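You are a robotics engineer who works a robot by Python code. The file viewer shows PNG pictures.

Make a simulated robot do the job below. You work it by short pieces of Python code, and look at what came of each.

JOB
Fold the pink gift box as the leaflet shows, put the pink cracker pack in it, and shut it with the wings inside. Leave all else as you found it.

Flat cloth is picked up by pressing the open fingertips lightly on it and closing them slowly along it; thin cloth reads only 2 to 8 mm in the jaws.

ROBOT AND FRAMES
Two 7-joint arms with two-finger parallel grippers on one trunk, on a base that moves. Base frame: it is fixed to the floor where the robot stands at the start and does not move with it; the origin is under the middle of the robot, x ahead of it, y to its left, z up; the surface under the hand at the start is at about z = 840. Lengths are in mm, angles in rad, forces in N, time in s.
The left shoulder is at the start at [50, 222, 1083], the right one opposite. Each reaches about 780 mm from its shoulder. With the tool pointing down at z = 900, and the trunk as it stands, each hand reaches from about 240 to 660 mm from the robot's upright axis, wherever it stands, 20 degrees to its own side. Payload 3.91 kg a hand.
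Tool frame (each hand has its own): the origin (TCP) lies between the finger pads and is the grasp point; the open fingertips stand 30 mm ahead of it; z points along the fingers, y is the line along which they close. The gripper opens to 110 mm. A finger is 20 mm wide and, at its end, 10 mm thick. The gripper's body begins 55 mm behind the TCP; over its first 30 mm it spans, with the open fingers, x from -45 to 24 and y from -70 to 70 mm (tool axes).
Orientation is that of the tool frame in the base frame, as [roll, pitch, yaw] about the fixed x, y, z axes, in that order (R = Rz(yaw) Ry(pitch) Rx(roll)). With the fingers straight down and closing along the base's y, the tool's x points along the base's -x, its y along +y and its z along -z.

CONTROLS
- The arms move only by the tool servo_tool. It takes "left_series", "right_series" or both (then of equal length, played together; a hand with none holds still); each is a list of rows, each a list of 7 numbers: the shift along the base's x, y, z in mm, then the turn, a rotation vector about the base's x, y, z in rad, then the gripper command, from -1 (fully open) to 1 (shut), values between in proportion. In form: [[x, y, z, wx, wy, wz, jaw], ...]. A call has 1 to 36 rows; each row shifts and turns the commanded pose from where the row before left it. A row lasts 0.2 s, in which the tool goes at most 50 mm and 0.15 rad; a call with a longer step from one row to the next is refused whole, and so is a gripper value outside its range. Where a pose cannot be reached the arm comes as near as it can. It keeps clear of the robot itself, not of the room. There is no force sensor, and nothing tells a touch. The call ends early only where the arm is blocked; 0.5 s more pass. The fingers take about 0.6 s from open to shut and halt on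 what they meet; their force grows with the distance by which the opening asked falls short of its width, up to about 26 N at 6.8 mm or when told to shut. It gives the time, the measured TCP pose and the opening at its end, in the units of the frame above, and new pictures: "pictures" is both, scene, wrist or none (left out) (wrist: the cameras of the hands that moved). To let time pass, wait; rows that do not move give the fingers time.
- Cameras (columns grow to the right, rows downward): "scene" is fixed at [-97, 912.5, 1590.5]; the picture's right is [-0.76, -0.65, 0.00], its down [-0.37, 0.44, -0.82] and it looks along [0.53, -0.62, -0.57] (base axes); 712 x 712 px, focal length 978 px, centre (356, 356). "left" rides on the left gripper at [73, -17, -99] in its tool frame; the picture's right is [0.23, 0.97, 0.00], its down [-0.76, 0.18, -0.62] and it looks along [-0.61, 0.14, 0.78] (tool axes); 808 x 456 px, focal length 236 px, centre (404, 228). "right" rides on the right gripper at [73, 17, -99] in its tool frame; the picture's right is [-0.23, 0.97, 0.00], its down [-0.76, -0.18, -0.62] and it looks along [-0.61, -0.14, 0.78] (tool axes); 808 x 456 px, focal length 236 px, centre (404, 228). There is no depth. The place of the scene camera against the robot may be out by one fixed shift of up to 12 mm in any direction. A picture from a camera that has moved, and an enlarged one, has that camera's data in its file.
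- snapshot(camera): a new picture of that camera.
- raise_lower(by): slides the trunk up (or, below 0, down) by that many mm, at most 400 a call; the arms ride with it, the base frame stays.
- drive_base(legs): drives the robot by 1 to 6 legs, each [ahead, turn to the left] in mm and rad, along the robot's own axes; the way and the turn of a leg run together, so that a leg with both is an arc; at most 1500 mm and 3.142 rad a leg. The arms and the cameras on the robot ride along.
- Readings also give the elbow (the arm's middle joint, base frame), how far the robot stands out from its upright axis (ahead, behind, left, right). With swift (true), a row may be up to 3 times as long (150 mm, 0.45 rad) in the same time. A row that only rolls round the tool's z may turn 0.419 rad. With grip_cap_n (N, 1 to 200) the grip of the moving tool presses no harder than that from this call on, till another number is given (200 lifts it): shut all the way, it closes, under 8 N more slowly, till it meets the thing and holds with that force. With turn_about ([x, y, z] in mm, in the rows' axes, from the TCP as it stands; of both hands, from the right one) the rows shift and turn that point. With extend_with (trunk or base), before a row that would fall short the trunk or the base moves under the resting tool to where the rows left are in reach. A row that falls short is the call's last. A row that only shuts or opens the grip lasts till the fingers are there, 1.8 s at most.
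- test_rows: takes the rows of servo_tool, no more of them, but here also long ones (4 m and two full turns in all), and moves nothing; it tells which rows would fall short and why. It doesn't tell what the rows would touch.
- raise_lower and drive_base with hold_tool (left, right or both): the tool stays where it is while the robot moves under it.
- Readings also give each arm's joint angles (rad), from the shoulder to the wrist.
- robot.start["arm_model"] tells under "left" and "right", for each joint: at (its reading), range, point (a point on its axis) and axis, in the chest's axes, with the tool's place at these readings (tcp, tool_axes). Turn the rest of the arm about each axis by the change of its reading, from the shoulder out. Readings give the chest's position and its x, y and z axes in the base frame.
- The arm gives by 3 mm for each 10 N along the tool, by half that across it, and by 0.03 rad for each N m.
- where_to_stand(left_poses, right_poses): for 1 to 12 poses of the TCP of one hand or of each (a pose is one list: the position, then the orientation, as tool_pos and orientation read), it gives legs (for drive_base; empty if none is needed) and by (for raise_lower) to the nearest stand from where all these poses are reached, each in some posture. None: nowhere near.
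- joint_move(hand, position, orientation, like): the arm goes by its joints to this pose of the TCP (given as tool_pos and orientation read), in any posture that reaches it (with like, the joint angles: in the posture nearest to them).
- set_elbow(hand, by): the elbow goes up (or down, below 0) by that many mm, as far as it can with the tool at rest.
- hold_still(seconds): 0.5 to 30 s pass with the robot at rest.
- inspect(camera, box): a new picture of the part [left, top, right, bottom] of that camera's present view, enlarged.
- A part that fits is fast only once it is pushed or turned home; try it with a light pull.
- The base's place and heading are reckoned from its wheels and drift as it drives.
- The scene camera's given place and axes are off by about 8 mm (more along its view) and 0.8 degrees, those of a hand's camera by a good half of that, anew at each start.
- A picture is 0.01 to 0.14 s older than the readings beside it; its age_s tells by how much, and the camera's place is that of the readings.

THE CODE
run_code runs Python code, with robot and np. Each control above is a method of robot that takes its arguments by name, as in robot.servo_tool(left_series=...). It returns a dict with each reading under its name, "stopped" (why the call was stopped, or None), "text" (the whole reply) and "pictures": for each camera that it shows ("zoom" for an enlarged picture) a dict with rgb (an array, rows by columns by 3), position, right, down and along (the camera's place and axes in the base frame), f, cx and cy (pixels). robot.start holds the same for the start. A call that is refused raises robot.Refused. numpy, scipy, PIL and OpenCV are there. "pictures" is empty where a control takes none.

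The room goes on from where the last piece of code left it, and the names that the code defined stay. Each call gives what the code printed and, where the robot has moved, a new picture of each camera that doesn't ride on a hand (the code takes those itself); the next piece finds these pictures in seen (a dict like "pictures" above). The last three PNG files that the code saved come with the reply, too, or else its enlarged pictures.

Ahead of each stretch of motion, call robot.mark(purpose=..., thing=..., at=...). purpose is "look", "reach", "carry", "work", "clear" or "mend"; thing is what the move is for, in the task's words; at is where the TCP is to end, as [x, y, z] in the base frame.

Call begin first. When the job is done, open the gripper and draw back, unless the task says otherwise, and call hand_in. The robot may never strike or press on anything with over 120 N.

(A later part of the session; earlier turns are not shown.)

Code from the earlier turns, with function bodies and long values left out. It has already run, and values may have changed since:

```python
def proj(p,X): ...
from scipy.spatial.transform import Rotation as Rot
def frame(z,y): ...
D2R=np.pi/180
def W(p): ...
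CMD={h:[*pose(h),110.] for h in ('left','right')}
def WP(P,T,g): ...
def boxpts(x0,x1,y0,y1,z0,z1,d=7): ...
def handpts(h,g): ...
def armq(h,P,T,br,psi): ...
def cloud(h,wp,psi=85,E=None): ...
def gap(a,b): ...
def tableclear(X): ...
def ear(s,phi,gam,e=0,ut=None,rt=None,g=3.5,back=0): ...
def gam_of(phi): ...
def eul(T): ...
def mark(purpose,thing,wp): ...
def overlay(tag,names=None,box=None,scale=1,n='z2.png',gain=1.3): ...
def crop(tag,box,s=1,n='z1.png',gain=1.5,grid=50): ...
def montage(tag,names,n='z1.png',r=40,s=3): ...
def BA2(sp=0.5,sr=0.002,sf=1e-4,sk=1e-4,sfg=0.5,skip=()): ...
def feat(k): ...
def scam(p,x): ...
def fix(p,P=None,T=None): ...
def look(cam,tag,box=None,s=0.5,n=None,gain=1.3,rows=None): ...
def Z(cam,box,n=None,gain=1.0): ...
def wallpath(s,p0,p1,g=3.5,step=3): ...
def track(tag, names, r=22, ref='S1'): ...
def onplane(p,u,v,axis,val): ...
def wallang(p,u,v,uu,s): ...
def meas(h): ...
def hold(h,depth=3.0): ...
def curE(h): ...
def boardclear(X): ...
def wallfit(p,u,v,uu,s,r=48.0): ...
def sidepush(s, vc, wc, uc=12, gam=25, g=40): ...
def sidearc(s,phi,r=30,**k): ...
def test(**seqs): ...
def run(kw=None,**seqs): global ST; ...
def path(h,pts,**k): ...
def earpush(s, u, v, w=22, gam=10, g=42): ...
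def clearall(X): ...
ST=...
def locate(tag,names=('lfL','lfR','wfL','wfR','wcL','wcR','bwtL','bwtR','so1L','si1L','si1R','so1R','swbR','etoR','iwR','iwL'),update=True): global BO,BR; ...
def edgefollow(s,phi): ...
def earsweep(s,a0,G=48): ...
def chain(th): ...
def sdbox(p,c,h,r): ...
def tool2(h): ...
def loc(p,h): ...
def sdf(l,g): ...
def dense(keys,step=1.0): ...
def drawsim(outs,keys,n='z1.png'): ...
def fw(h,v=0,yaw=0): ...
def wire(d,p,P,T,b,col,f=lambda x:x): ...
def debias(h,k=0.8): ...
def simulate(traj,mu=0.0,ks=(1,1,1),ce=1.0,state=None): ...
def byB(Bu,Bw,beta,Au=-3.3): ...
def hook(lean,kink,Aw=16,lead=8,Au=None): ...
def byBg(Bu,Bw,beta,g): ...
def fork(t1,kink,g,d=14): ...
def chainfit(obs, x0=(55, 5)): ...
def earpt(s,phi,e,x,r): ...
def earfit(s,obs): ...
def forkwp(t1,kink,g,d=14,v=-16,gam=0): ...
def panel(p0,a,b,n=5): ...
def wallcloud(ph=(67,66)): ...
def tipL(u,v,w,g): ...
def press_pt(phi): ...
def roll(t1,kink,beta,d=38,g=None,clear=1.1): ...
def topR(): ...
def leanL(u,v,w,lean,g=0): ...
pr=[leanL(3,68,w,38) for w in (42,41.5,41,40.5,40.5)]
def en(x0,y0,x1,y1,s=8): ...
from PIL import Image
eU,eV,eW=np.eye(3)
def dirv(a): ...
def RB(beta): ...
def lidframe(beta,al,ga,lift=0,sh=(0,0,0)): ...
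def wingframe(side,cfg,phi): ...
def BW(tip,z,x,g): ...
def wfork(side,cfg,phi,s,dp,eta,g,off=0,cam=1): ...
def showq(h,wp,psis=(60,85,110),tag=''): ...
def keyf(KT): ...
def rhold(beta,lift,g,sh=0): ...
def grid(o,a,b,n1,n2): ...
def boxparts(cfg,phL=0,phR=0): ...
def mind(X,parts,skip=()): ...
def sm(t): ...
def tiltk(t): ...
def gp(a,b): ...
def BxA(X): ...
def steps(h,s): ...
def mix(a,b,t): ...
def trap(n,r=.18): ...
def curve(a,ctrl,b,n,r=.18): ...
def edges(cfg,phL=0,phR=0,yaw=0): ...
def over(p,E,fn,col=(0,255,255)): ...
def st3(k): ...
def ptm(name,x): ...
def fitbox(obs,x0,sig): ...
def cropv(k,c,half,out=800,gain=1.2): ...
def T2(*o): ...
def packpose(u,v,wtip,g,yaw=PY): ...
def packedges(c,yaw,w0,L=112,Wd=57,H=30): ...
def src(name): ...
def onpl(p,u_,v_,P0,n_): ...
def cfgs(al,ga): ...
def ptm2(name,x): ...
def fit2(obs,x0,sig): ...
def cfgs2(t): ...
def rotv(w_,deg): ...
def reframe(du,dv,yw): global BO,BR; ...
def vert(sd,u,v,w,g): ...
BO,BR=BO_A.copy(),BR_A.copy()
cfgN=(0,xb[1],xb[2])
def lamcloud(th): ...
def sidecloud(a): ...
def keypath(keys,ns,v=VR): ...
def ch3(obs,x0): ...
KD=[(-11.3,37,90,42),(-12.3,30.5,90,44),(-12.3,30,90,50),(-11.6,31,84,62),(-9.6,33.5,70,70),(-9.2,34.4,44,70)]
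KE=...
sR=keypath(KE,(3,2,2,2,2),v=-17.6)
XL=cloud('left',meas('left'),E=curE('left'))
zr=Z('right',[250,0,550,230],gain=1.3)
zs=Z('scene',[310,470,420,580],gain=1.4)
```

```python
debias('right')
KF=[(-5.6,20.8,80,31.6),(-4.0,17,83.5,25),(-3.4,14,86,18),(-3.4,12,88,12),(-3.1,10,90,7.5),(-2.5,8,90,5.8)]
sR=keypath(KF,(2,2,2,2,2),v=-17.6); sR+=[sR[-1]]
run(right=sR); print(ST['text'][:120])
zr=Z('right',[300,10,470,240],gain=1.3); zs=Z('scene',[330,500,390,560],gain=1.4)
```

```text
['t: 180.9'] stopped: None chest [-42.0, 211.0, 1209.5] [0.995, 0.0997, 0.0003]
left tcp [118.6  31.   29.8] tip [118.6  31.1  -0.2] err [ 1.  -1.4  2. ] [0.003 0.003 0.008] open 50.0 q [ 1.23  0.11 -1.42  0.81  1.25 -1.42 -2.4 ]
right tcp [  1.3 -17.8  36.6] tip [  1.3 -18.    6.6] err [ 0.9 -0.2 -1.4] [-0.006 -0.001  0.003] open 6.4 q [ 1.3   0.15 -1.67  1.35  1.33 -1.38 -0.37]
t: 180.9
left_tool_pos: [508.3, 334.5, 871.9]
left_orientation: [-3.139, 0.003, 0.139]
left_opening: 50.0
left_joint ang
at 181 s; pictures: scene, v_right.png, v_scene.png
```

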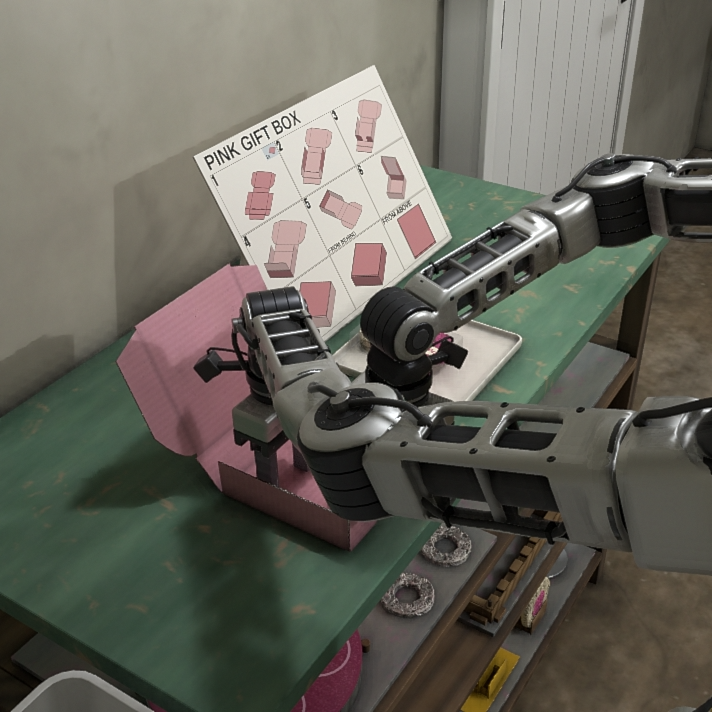

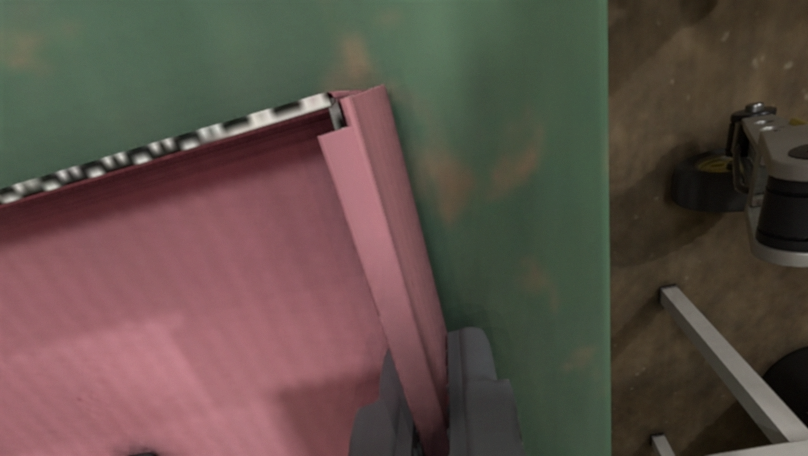

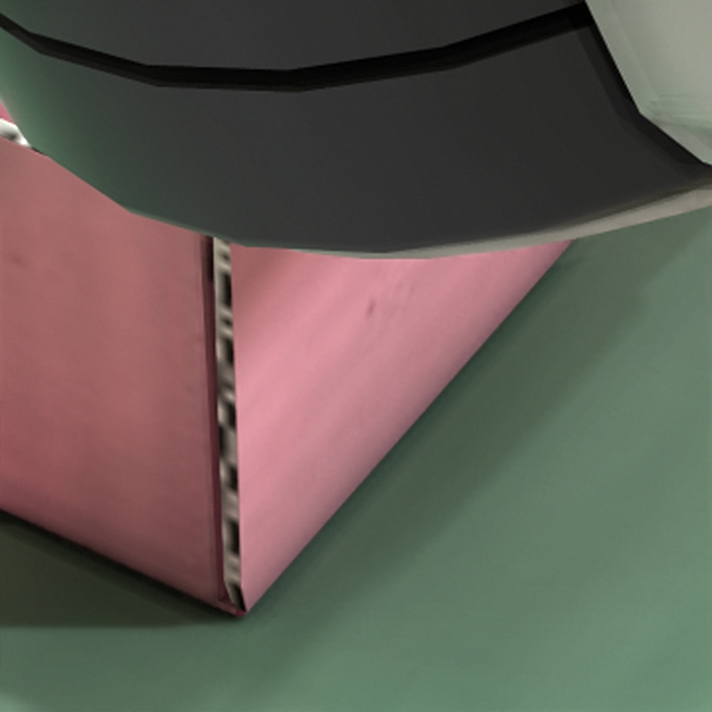

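```python
def wedgeL(u,v,w,lean=30,tilt=20,g=0):
    a=lean*D2R; T=Rot.from_rotvec([0,tilt*D2R,0]).as_matrix()@frame([0,-np.sin(a),-np.cos(a)],[0,-1,0])
    return WP(np.array([u,v,w])-T@np.array([0,-(g/2+8),30]),T,g)
pre=wedgeL(4.5,52,55); print((pre[1].T@BR).round(2)); showq('left',pre)
up=tipL(118,31,14,44)
sL=[tipL(118,31,3,48),up]+curve(up,[W([112,34,120]),W([30,62,125])],pre,11,r=.25)
XR=cloud('right',meas('right'),E=curE('right')); bp_=boxparts(cfgN)
print([gp(XR,cloud('left',w_,psi=80)) for w_ in sL+[wedgeL(4.5,52,47)]],[min(mind(cloud('left',w_,psi=80),bp_).values()) for w_ in sL],steps('left',sL))
test(left=sL)
```

```text
[[ 0.94 -0.   -0.34]
 [ 0.17 -0.87  0.47]
 [-0.3  -0.5  -0.81]]
 tcp [15. 60. 83.] wr [ 71. 155. 238.] D476 [ 0.94  0.52 -0.98  1.39  1.6  -1.55 -2.31] m0.45 | [ 1.24  0.61 -1.49  1.39  1.95 -1.28 -2.36] m0.64 | [ 1.56  0.56 -2.01  1.39  2.35 -1.04 -2.53] m0.47
[13, 13, 13, 12, 21, 21, 12, 14, 5, 9, 14, 11, 9, 9] [3, 14, 16, 21, 24, 28, 32, 35, 34, 28, 18, 10, 6] (18.8, 0.07)
every row is in reach
at 181 s; pictures: scene
```

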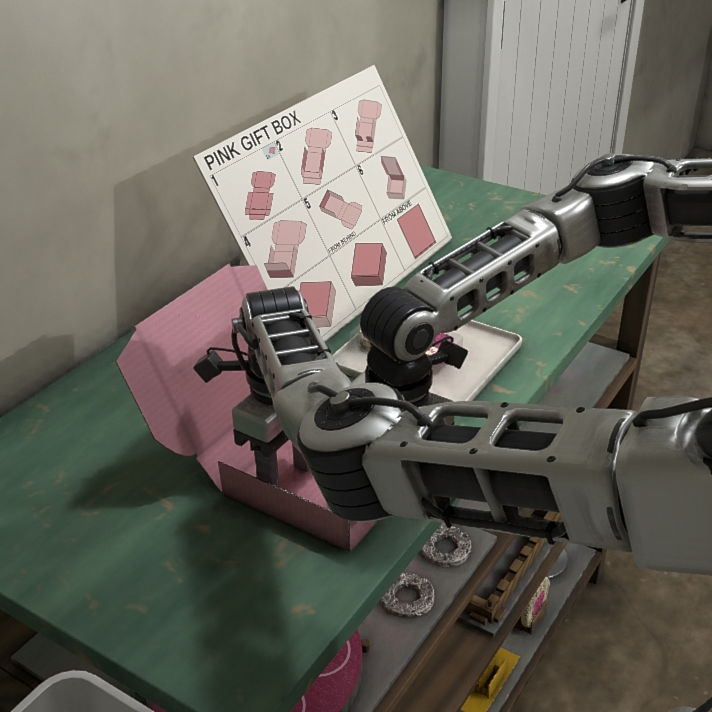

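```python
VP=58
pre=wedgeL(4.5,VP,56)
sL=[tipL(118.5,31,3,48),up]+curve(up,[W([114,36,120]),W([38,80,125])],pre,11,r=.25)
print([gp(XR,cloud('left',w_,psi=80)) for w_ in sL],[min(mind(cloud('left',w_,psi=80),bp_).values()) for w_ in sL])
mark('mend','inner wall top of the pink gift box',pre)
run(left=sL)
zl=Z('left',[330,90,560,260],gain=1.6); zs=Z('scene',[325,490,395,560],gain=1.4)
```

```text
[14, 13, 13, 12, 23, 26, 20, 21, 15, 19, 22, 17, 15] [3, 14, 16, 20, 21, 24, 28, 29, 29, 26, 20, 11, 7]
['t: 184.0'] stopped: None chest [-42.9, 212.7, 1209.0] [0.995, 0.0998, 0.0]
left tcp [13.9 66.4 83.2] tip [ 4.9 51.5 58.8] err [-0.9  0.4 -1. ] [0.004 0.007 0.001] open 0.1 q [ 1.04  0.58 -1.16  1.38  1.74 -1.46 -2.32]
right tcp [  1.6 -17.7  36.5] tip [  1.6 -17.7   6.5] err [ 1.2 -0.1 -1.5] [-0.002  0.001  0.001] open 6.4 q [ 1.3   0.15 -1.67  1.35  1.33 -1.39 -0.37]
at 184 s; pictures: scene, v_left.png, v_scene.png
```

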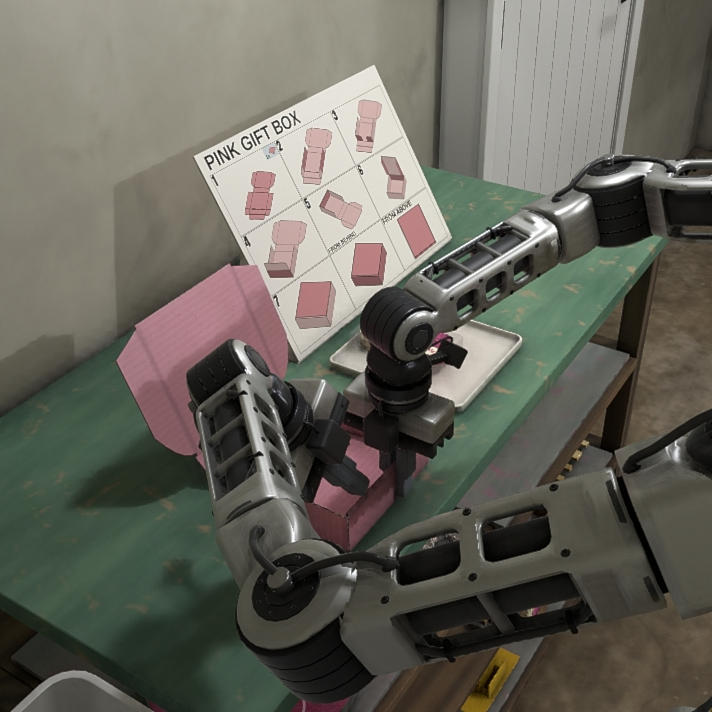

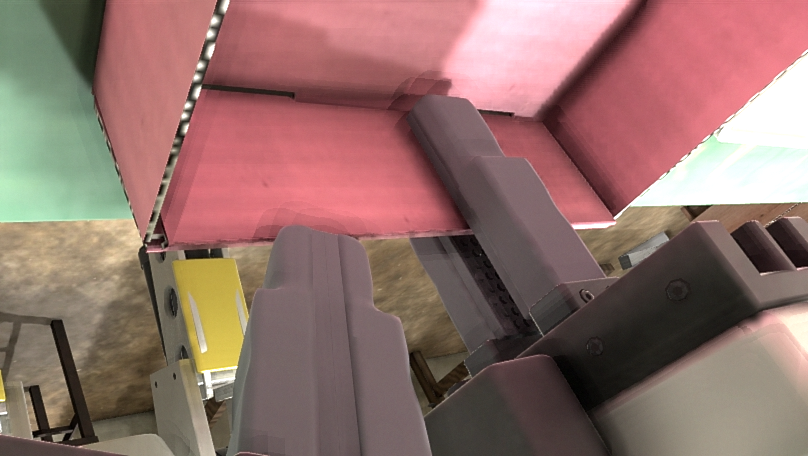

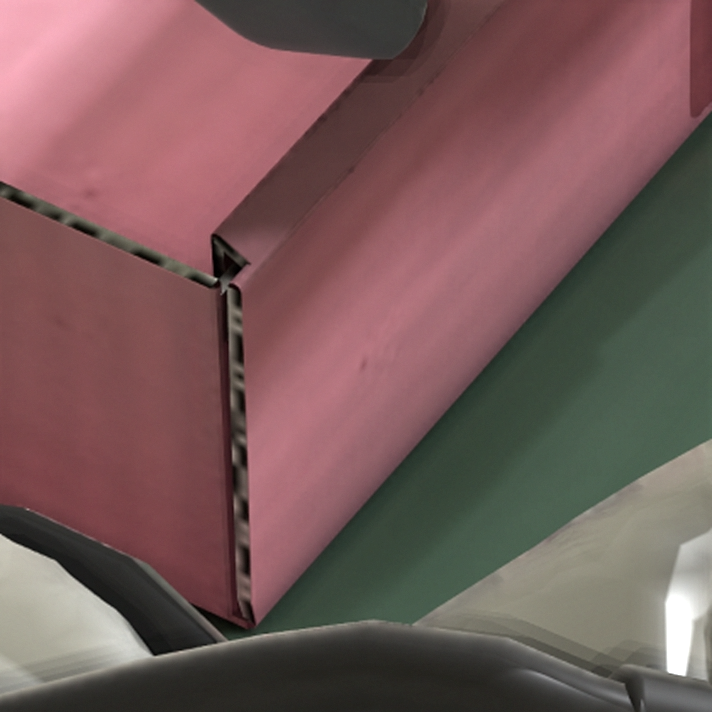

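```python
def tabview(fn):
    out=Image.new('RGB',(1400,700))
    X=W([4.0,31,0]); p=robot.snapshot(camera='left')['pictures']['left']; c_=np.array(proj(fix(p),X))[:2]
    bx=[int(c_[0]-24),int(c_[1]-14),int(c_[0]+24),int(c_[1]+14)]
    z_=Z('left',bx); a=z_['rgb'].astype(float); a=(a/a.max())**0.65*255
    out.paste(Image.fromarray(a.astype('uint8')).resize((808,456)),(0,0))
    s_=Z('scene',[334,500,364,530]); a=s_['rgb'].astype(float); a=(a/a.max())**0.7*255
    out.paste(Image.fromarray(a.astype('uint8')).resize((590,590)),(810,0)); out.save(fn); return z_,s_
tv0=tabview('t0.png')
debias('left')
pr=[wedgeL(4.5,VP,w_) for w_ in (52.5,49.5,47.5,45.8,44.5,44.5)]
mark('work','inner wall top of the pink gift box (tabs into the slots)',pr[-1])
run(left=pr); print([l for l in ST['text'].split('\n') if not l.startswith(('left','right','chest','trunk','robot','stands'))])
tv1=tabview('t1.png')
import os
for f_ in ('v_left.png','v_scene.png'): os.remove(f_)
```

```text
Traceback (most recent call last):
  File "code140", line 9, in <module>
    tv0=tabview('t0.png')
  File "code140", line 3, in tabview
    X=W([4.0,31,0]); p=robot.snapshot(camera='left')['pictures']['left']; c_=np.array(proj(fix(p),X))[:2]
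                                                                                           ~~~^^^
  File "code23", line 9, in fix
    def fix(p,P=None,T=None): return scam(p,SC) if p['cam']=='scene' else _fix(p,P,T)
                                                   ~^^^^^^^
KeyError: 'cam'
at 184 s; pictures: none, as the robot has not moved
```

```python
import os
def tabview(fn):
    out=Image.new('RGB',(1400,590))
    X=W([4.0,31,0]); p=Z('left',[0,0,808,456]); c_=np.array(proj(p,X))[:2]
    bx=[int(c_[0]-24),int(c_[1]-14),int(c_[0]+24),int(c_[1]+14)]
    z_=Z('left',bx); a=z_['rgb'].astype(float); a=(a/a.max())**0.65*255
    out.paste(Image.fromarray(a.astype('uint8')).resize((808,456)),(0,0))
    s_=Z('scene',[334,500,364,530]); a=s_['rgb'].astype(float); a=(a/a.max())**0.7*255
    out.paste(Image.fromarray(a.astype('uint8')).resize((590,590)),(810,0)); out.save(fn)
    for f_ in ('v_left.png','v_scene.png'):
        if os.path.exists(f_): os.remove(f_)
    return z_,s_
tv0=tabview('t0.png')
debias('left')
pr=[wedgeL(4.5,VP,w_) for w_ in (52.5,49.5,47.5,45.8,44.5,44.5)]
mark('work','inner wall top of the pink gift box (tabs into the slots)',pr[-1])
run(left=pr); print([l for l in ST['text'].split('\n') if not l.startswith(('left','right','chest','trunk','robot','stands'))])
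tv1=tabview('t1.png')
```

```text
['t: 185.2'] stopped: None chest [-43.6, 211.8, 1209.7] [0.995, 0.0999, 0.0006]
left tcp [14.4 65.  76.4] tip [ 5.2 50.  52. ] err [-0.4 -1.1  3.7] [ 0.003  0.011 -0.   ] open 0.1 q [ 1.03  0.56 -1.16  1.36  1.73 -1.45 -2.34]
right tcp [  1.5 -17.6  36.4] tip [  1.5 -17.7   6.4] err [ 1.1  0.  -1.6] [-0.004  0.001  0.001] open 6.5 q [ 1.3   0.15 -1.67  1.35  1.33 -1.39 -0.37]
['t: 185.2']
at 185 s; pictures: scene, t0.png, t1.png
```

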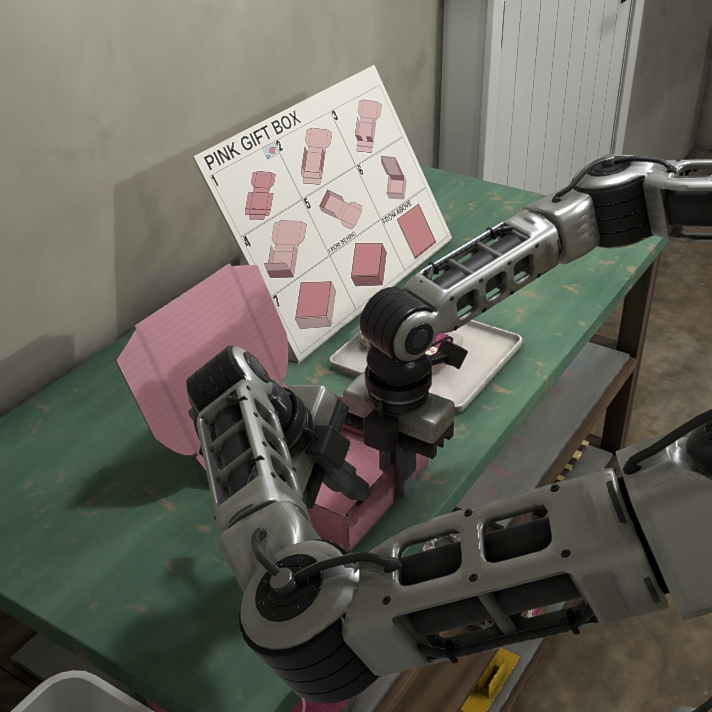

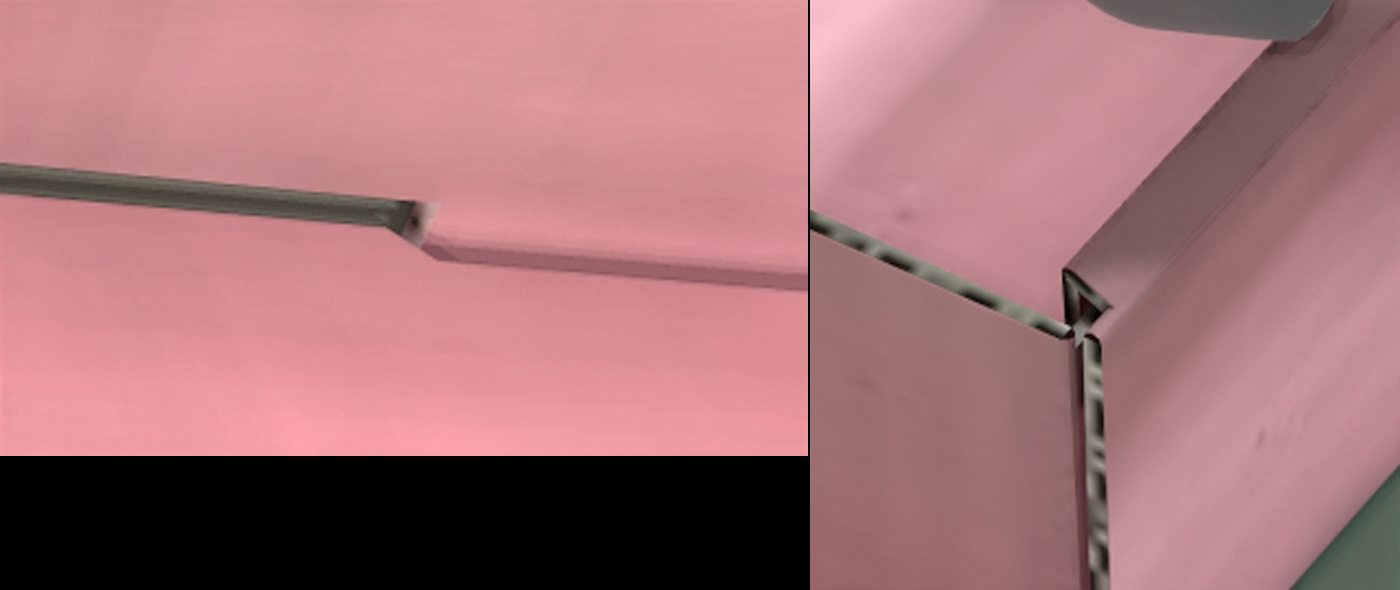

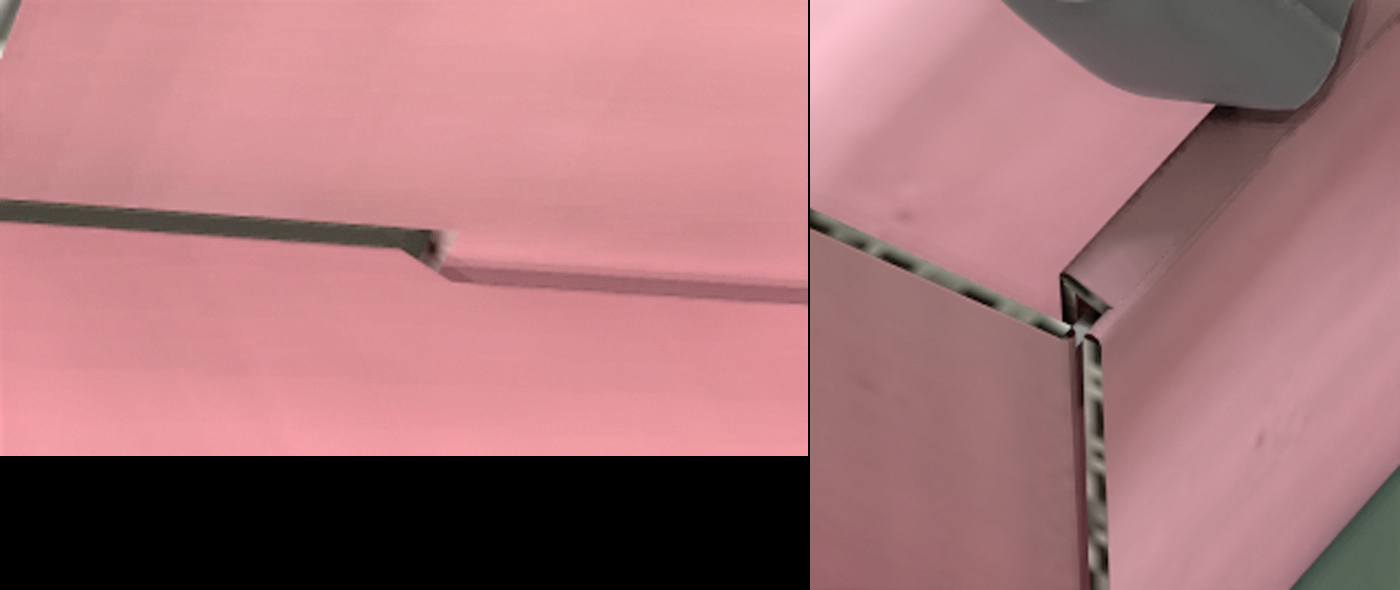

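```python
def tabm(tv,sl,tip,sho):
    z_=tv[0]; S_=onplane(z_,*sl,2,0); S_=onpl(z_,*sl,np.zeros(3),eW); print('slot corner',S_.round(2))
    for du_ in (0.6,1.0,1.5):
        a=onpl(z_,*tip,np.array([S_[0]-du_,0,0]),eU); b=onpl(z_,*sho,np.array([S_[0]-du_,0,0]),eU); print(du_,'tip',(a-S_).round(2),'shoulder',(b-S_).round(2))
tabm(tv0,(440,203),(384,226),(438,260)); tabm(tv1,(457,231),(399,248),(452,281))
for tv,pb,pa in ((tv0,(1066,268),(1113,308)),(tv1,(1063,273),(1113,309))):
    f_=lambda q:((q[0]-810)*712/590,q[1]*712/590)
    print(onplane(tv[1],*f_(pb),1,78.4),onplane(tv[1],*f_(pa),1,78.4))
```

```text
slot corner [ 5.78 30.39  0.  ]
0.6 tip [-0.6   3.33  1.18] shoulder [-0.6   1.24  3.21]
1.0 tip [-1.    2.92  0.66] shoulder [-1.    0.83  2.7 ]
1.5 tip [-1.5   2.42  0.02] shoulder [-1.5   0.32  2.07]
slot corner [ 4.69 28.52  0.  ]
0.6 tip [-0.6   3.22  0.69] shoulder [-0.6   1.17  2.65]
1.0 tip [-1.    2.82  0.21] shoulder [-1.    0.77  2.18]
1.5 tip [-1.5   2.33 -0.39] shoulder [-1.5   0.27  1.59]
[ 6.  78.4 46.3] [ 1.6 78.4 44.2]
[ 6.3 78.4 45.6] [ 1.6 78.4 44.1]
at 185 s; pictures: none, as the robot has not moved
```

```python
pr=[wedgeL(4.5,VP,w_) for w_ in (43,41.5,40,40)]
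run(left=pr); print([l for l in ST['text'].split('\n') if not l.startswith(('left','right','chest','trunk','robot','stands'))])
tv2=tabview('t2.png')
```

```text
['t: 186.3'] stopped: None chest [-43.9, 211.5, 1209.7] [0.995, 0.0998, 0.001]
left tcp [16.  65.  74.4] tip [ 6.8 50.  50.1] err [ 1.3 -1.   6.2] [-0.002  0.011 -0.002] open 0.1 q [ 1.03  0.56 -1.16  1.35  1.73 -1.45 -2.35]
right tcp [  1.4 -17.6  36.4] tip [  1.4 -17.7   6.4] err [ 1.  -0.  -1.6] [-0.002  0.001  0.001] open 6.7 q [ 1.3   0.14 -1.67  1.35  1.33 -1.38 -0.37]
['t: 186.3']
at 187 s; pictures: scene, t2.png
```

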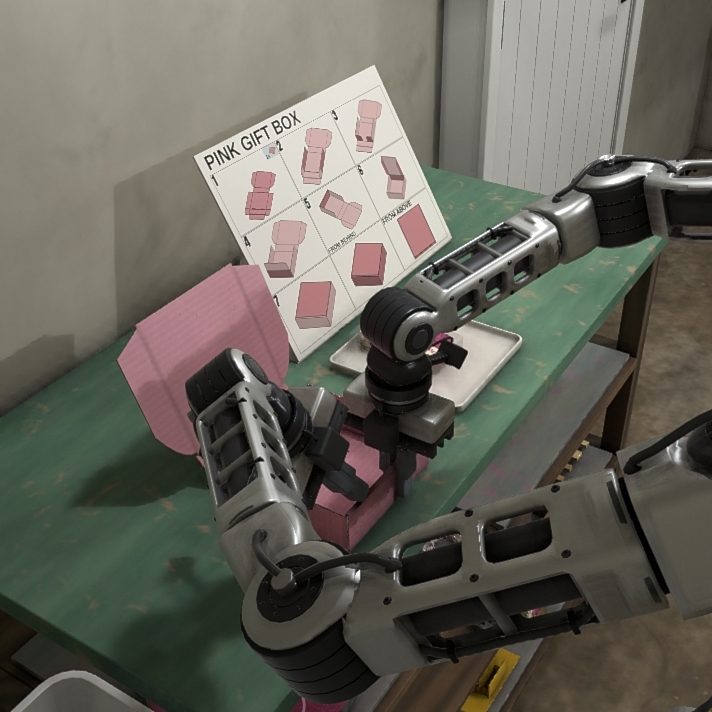

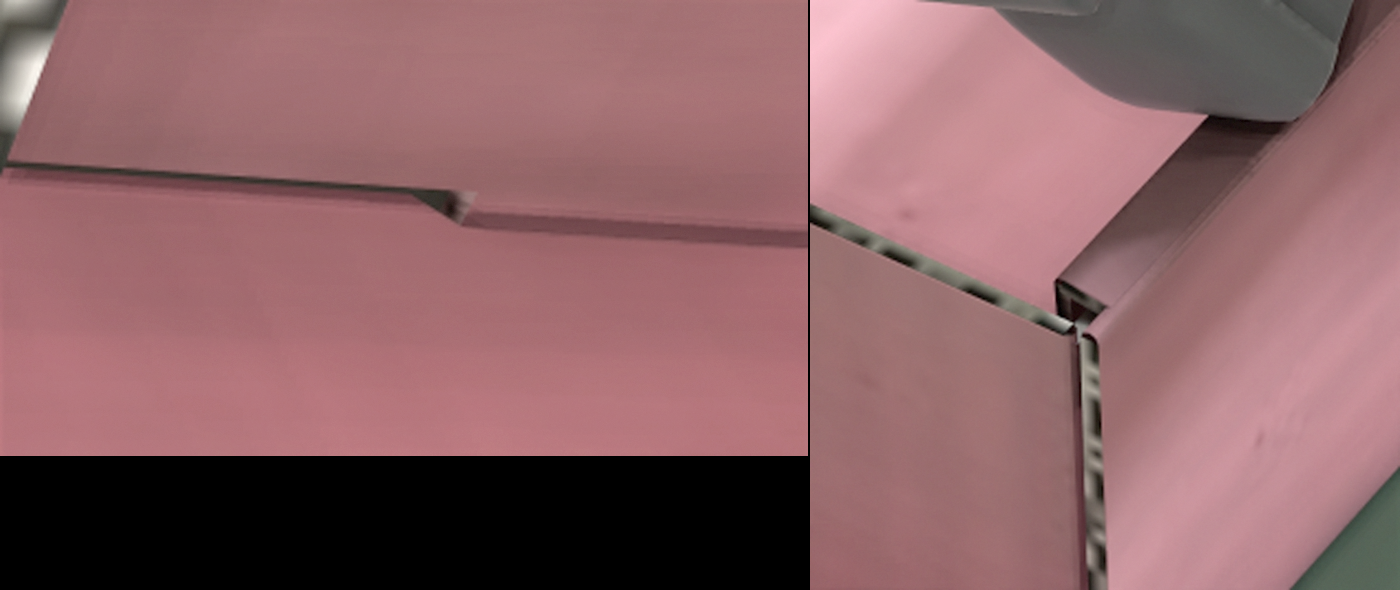

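```python
tabm(tv2,(476,191),(411,193),(466,226))
f_=lambda q:((q[0]-810)*712/590,q[1]*712/590)
print(onplane(tv2[1],*f_((1058,281)),1,78.4),onplane(tv2[1],*f_((1110,311)),1,78.4))
zl=Z('left',[330,90,560,260],gain=1.4); zr=Z('right',[300,10,470,240],gain=1.3)
```

```text
slot corner [ 6.46 29.01 -0.  ]
0.6 tip [-0.6   3.15 -0.32] shoulder [-0.6   1.01  1.65]
1.0 tip [-1.    2.75 -0.79] shoulder [-1.    0.61  1.18]
1.5 tip [-1.5   2.26 -1.38] shoulder [-1.5  0.1  0.6]
[ 6.8 78.4 44.5] [ 1.9 78.4 43.8]
at 187 s; pictures: v_left.png, v_right.png
```

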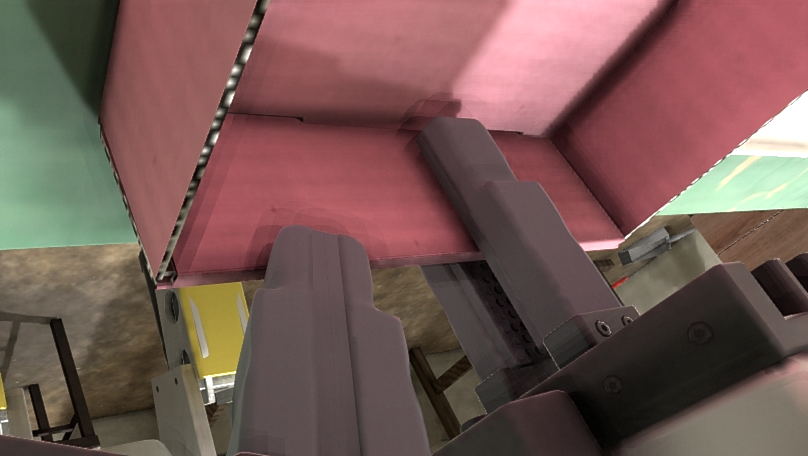

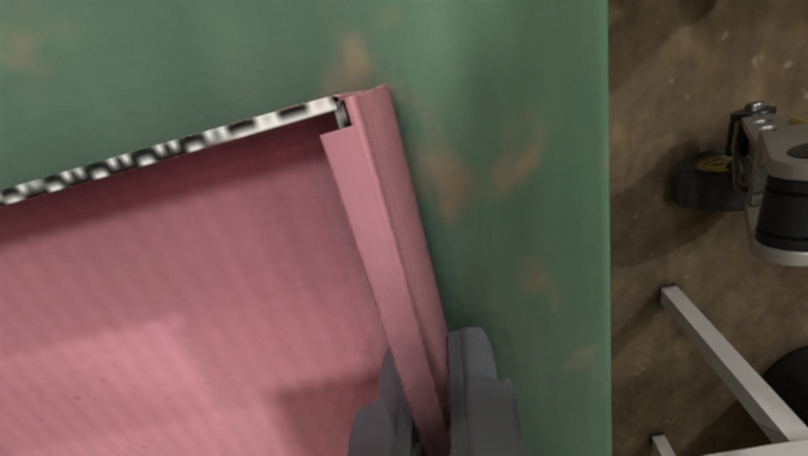

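```python
pr=[wedgeL(u_,VP,w_) for u_,w_ in ((4,38.5),(3.5,37),(3,35.5),(3,35.5))]
run(left=pr); print([l for l in ST['text'].split('\n') if not l.startswith(('left','right','chest','trunk','robot','stands'))])
tv3=tabview('t3.png')
```

```text
['t: 187.4'] stopped: None chest [-43.9, 211.5, 1209.7] [0.995, 0.0998, 0.0011]
left tcp [15.2 65.9 74. ] tip [ 6.2 50.7 49.8] err [ 2.  -0.1 10.3] [-0.008  0.008  0.003] open 0.1 q [ 1.02  0.57 -1.16  1.36  1.73 -1.45 -2.35]
right tcp [  1.  -17.7  36.3] tip [  1.1 -17.8   6.3] err [ 0.6 -0.1 -1.7] [-0.004 -0.002  0.001] open 6.4 q [ 1.3   0.15 -1.67  1.35  1.33 -1.38 -0.37]
['t: 187.4']
at 187 s; pictures: scene, t3.png
```

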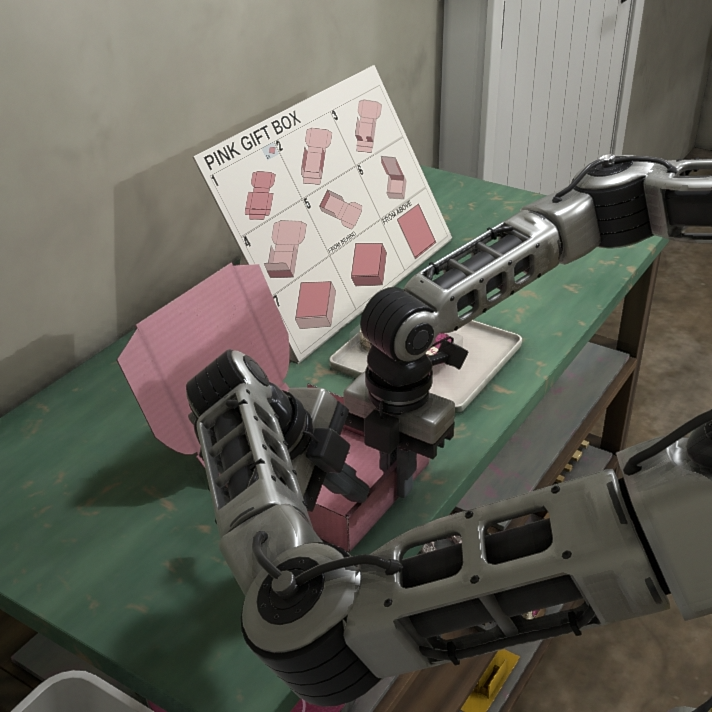

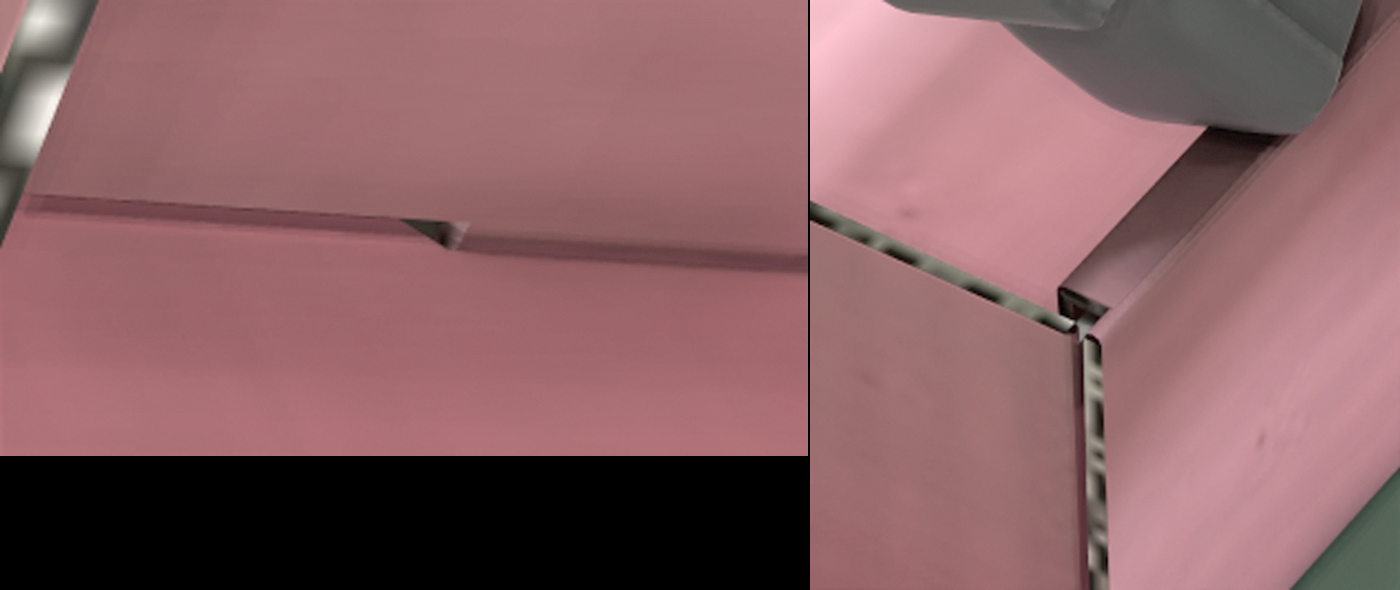

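```python
tabm(tv3,(470,222),(400,218),(452,251))
e_=(meas('right')[0]-CMD['right'][0])@BR; print(e_)
sR=[fw((-4.0,8,91.5,7.5),v=-17.6),fw((-6.8,8,93,9),v=-17.6),fw((-7.8,8,93,9),v=-17.6)]; sR+=[sR[-1]]*2
run(right=sR); print([l for l in ST['text'].split('\n') if not l.startswith(('left','right','chest','trunk','robot','stands'))])
tv4=tabview('t4.png')
```

```text
slot corner [ 5.42 28.61  0.  ]
0.6 tip [-0.6   3.28 -0.7 ] shoulder [-0.6   1.31  1.29]
1.0 tip [-1.    2.87 -1.18] shoulder [-1.    0.9   0.82]
1.5 tip [-1.5   2.37 -1.77] shoulder [-1.5   0.39  0.24]
[ 0.62  -0.084 -1.7  ]
['t: 188.5'] stopped: None chest [-43.9, 211.5, 1209.6] [0.995, 0.0998, 0.001]
left tcp [15.3 65.9 73.9] tip [ 6.3 50.7 49.7] err [ 2.1 -0.1 10.2] [-0.008  0.008  0.002] open 0.1 q [ 1.02  0.57 -1.16  1.36  1.73 -1.45 -2.35]
right tcp [ -1.  -16.5  37.6] tip [ -2.3 -16.4   7.6] err [ 0.7  1.1 -0.1] [ 0.002 -0.009 -0.   ] open 9.7 q [ 1.29  0.14 -1.65  1.32  1.37 -1.4  -0.41]
['t: 188.5']
at 189 s; pictures: scene, t4.png
```

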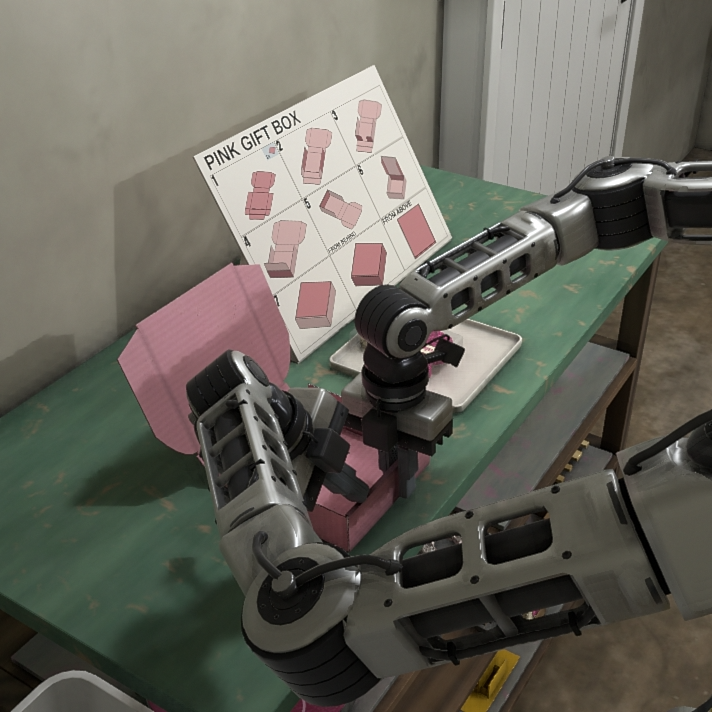

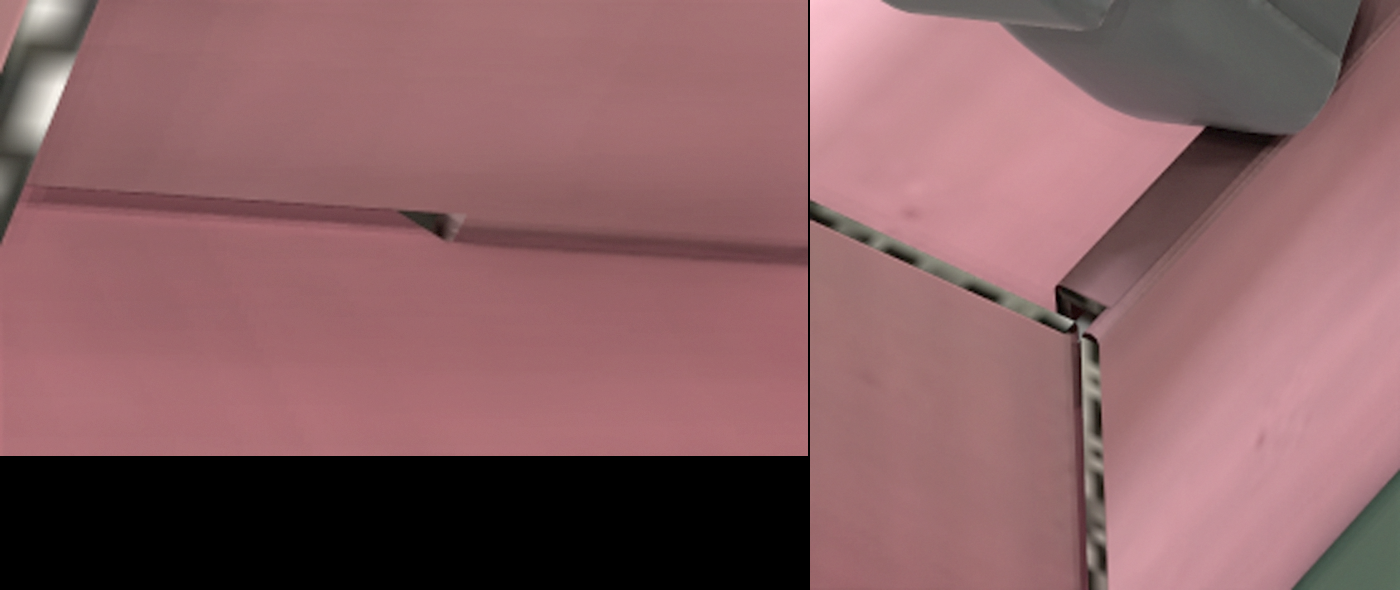

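```python
pr=[wedgeL(u_,VP,w_) for u_,w_ in ((3.5,38),(4.5,41),(5,44),(5.5,47),(5.5,50),(5.5,54))]
sR=[fw((-7.2,8,92,9),v=-17.6),fw((-6.2,8,91,9),v=-17.6)]+[fw((-5.4,8,90,9),v=-17.6)]*4
mark('clear','inner wall top of the pink gift box',pr[-1])
run(left=pr,right=sR)
tv5=tabview('t5.png')
```

```text
['t: 190.0'] stopped: None chest [-42.2, 211.9, 1209.1] [0.995, 0.0998, 0.0]
left tcp [17.2 64.6 84.3] tip [ 8.1 49.7 59.9] err [ 1.4 -1.5  2.1] [0.006 0.009 0.002] open 0.1 q [ 1.04  0.57 -1.15  1.37  1.73 -1.47 -2.32]
right tcp [ -0.6 -16.8  37.6] tip [ -0.6 -16.7   7.6] err [ 0.3  0.8 -0.4] [0.002 0.003 0.002] open 9.2 q [ 1.3   0.15 -1.66  1.36  1.33 -1.39 -0.37]
at 190 s; pictures: scene, t5.png
```

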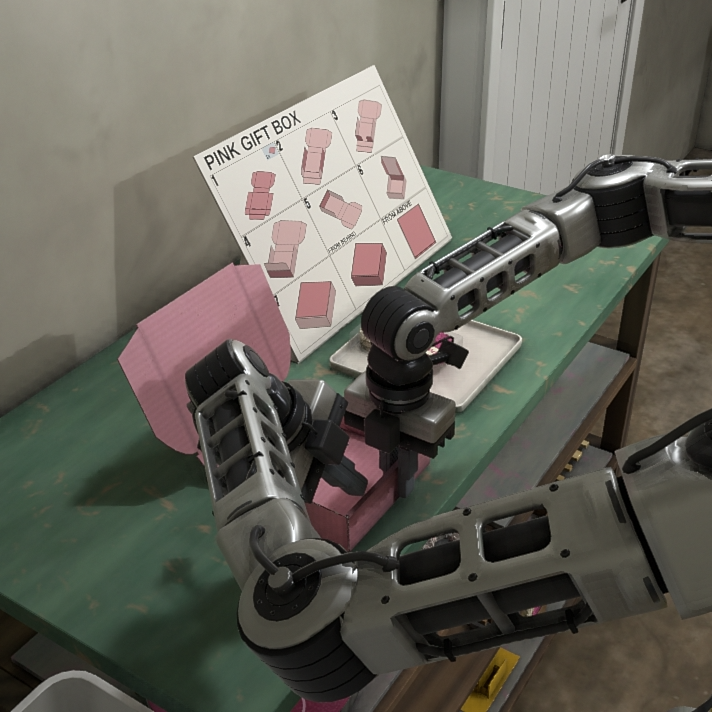

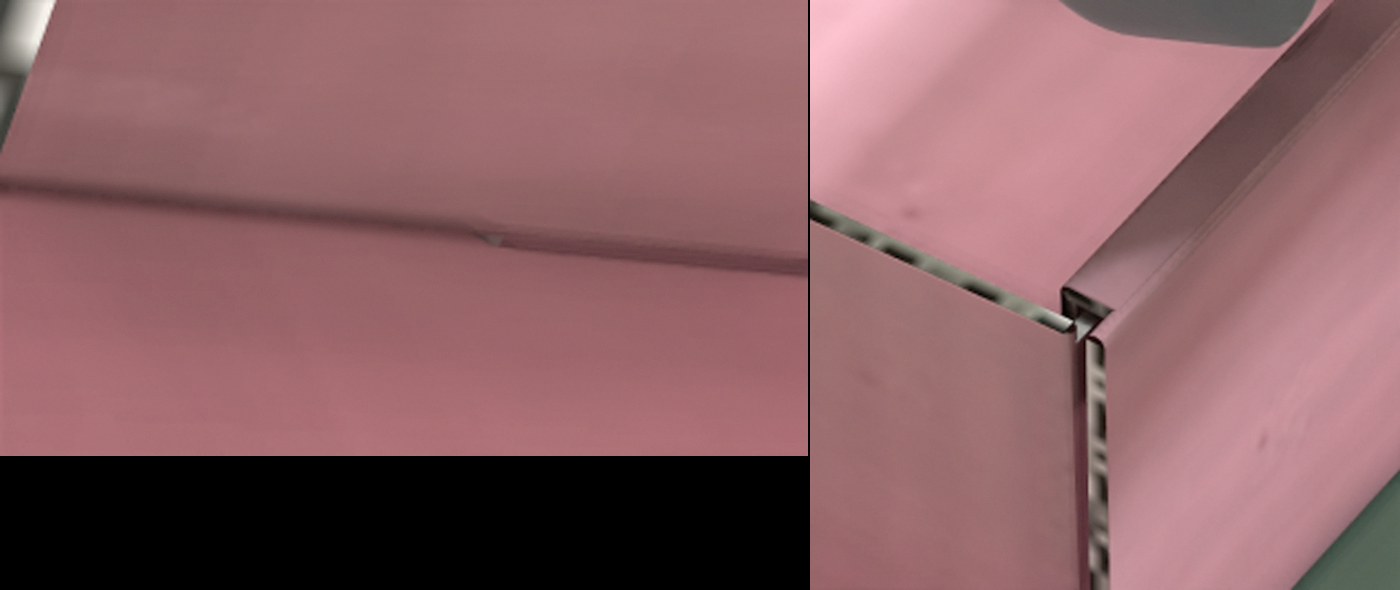

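```python
sR=[fw((-0.9-g_/2,8,90,g_),v=-17.6) for g_ in (13,17,20)]
run(right=sR)
tv6=tabview('t6.png')
ST=robot.hold_still(seconds=6)
tv7=tabview('t7.png')
zr=Z('right',[300,10,470,240],gain=1.3)
```

```text
['t: 190.8'] stopped: None chest [-42.2, 211.9, 1209.1] [0.995, 0.0998, 0.0]
left tcp [17.2 64.8 83.9] tip [ 8.1 49.9 59.5] err [ 1.4 -1.3  1.7] [0.006 0.009 0.002] open 0.1 q [ 1.04  0.57 -1.15  1.37  1.73 -1.47 -2.33]
right tcp [  0.2 -16.7  37.2] tip [  0.1 -16.6   7.2] err [ 1.1  0.9 -0.8] [0.002 0.003 0.002] open 20.0 q [ 1.3   0.15 -1.66  1.36  1.33 -1.39 -0.37]
at 197 s; pictures: scene, t6.png, t7.png, v_right.png
```

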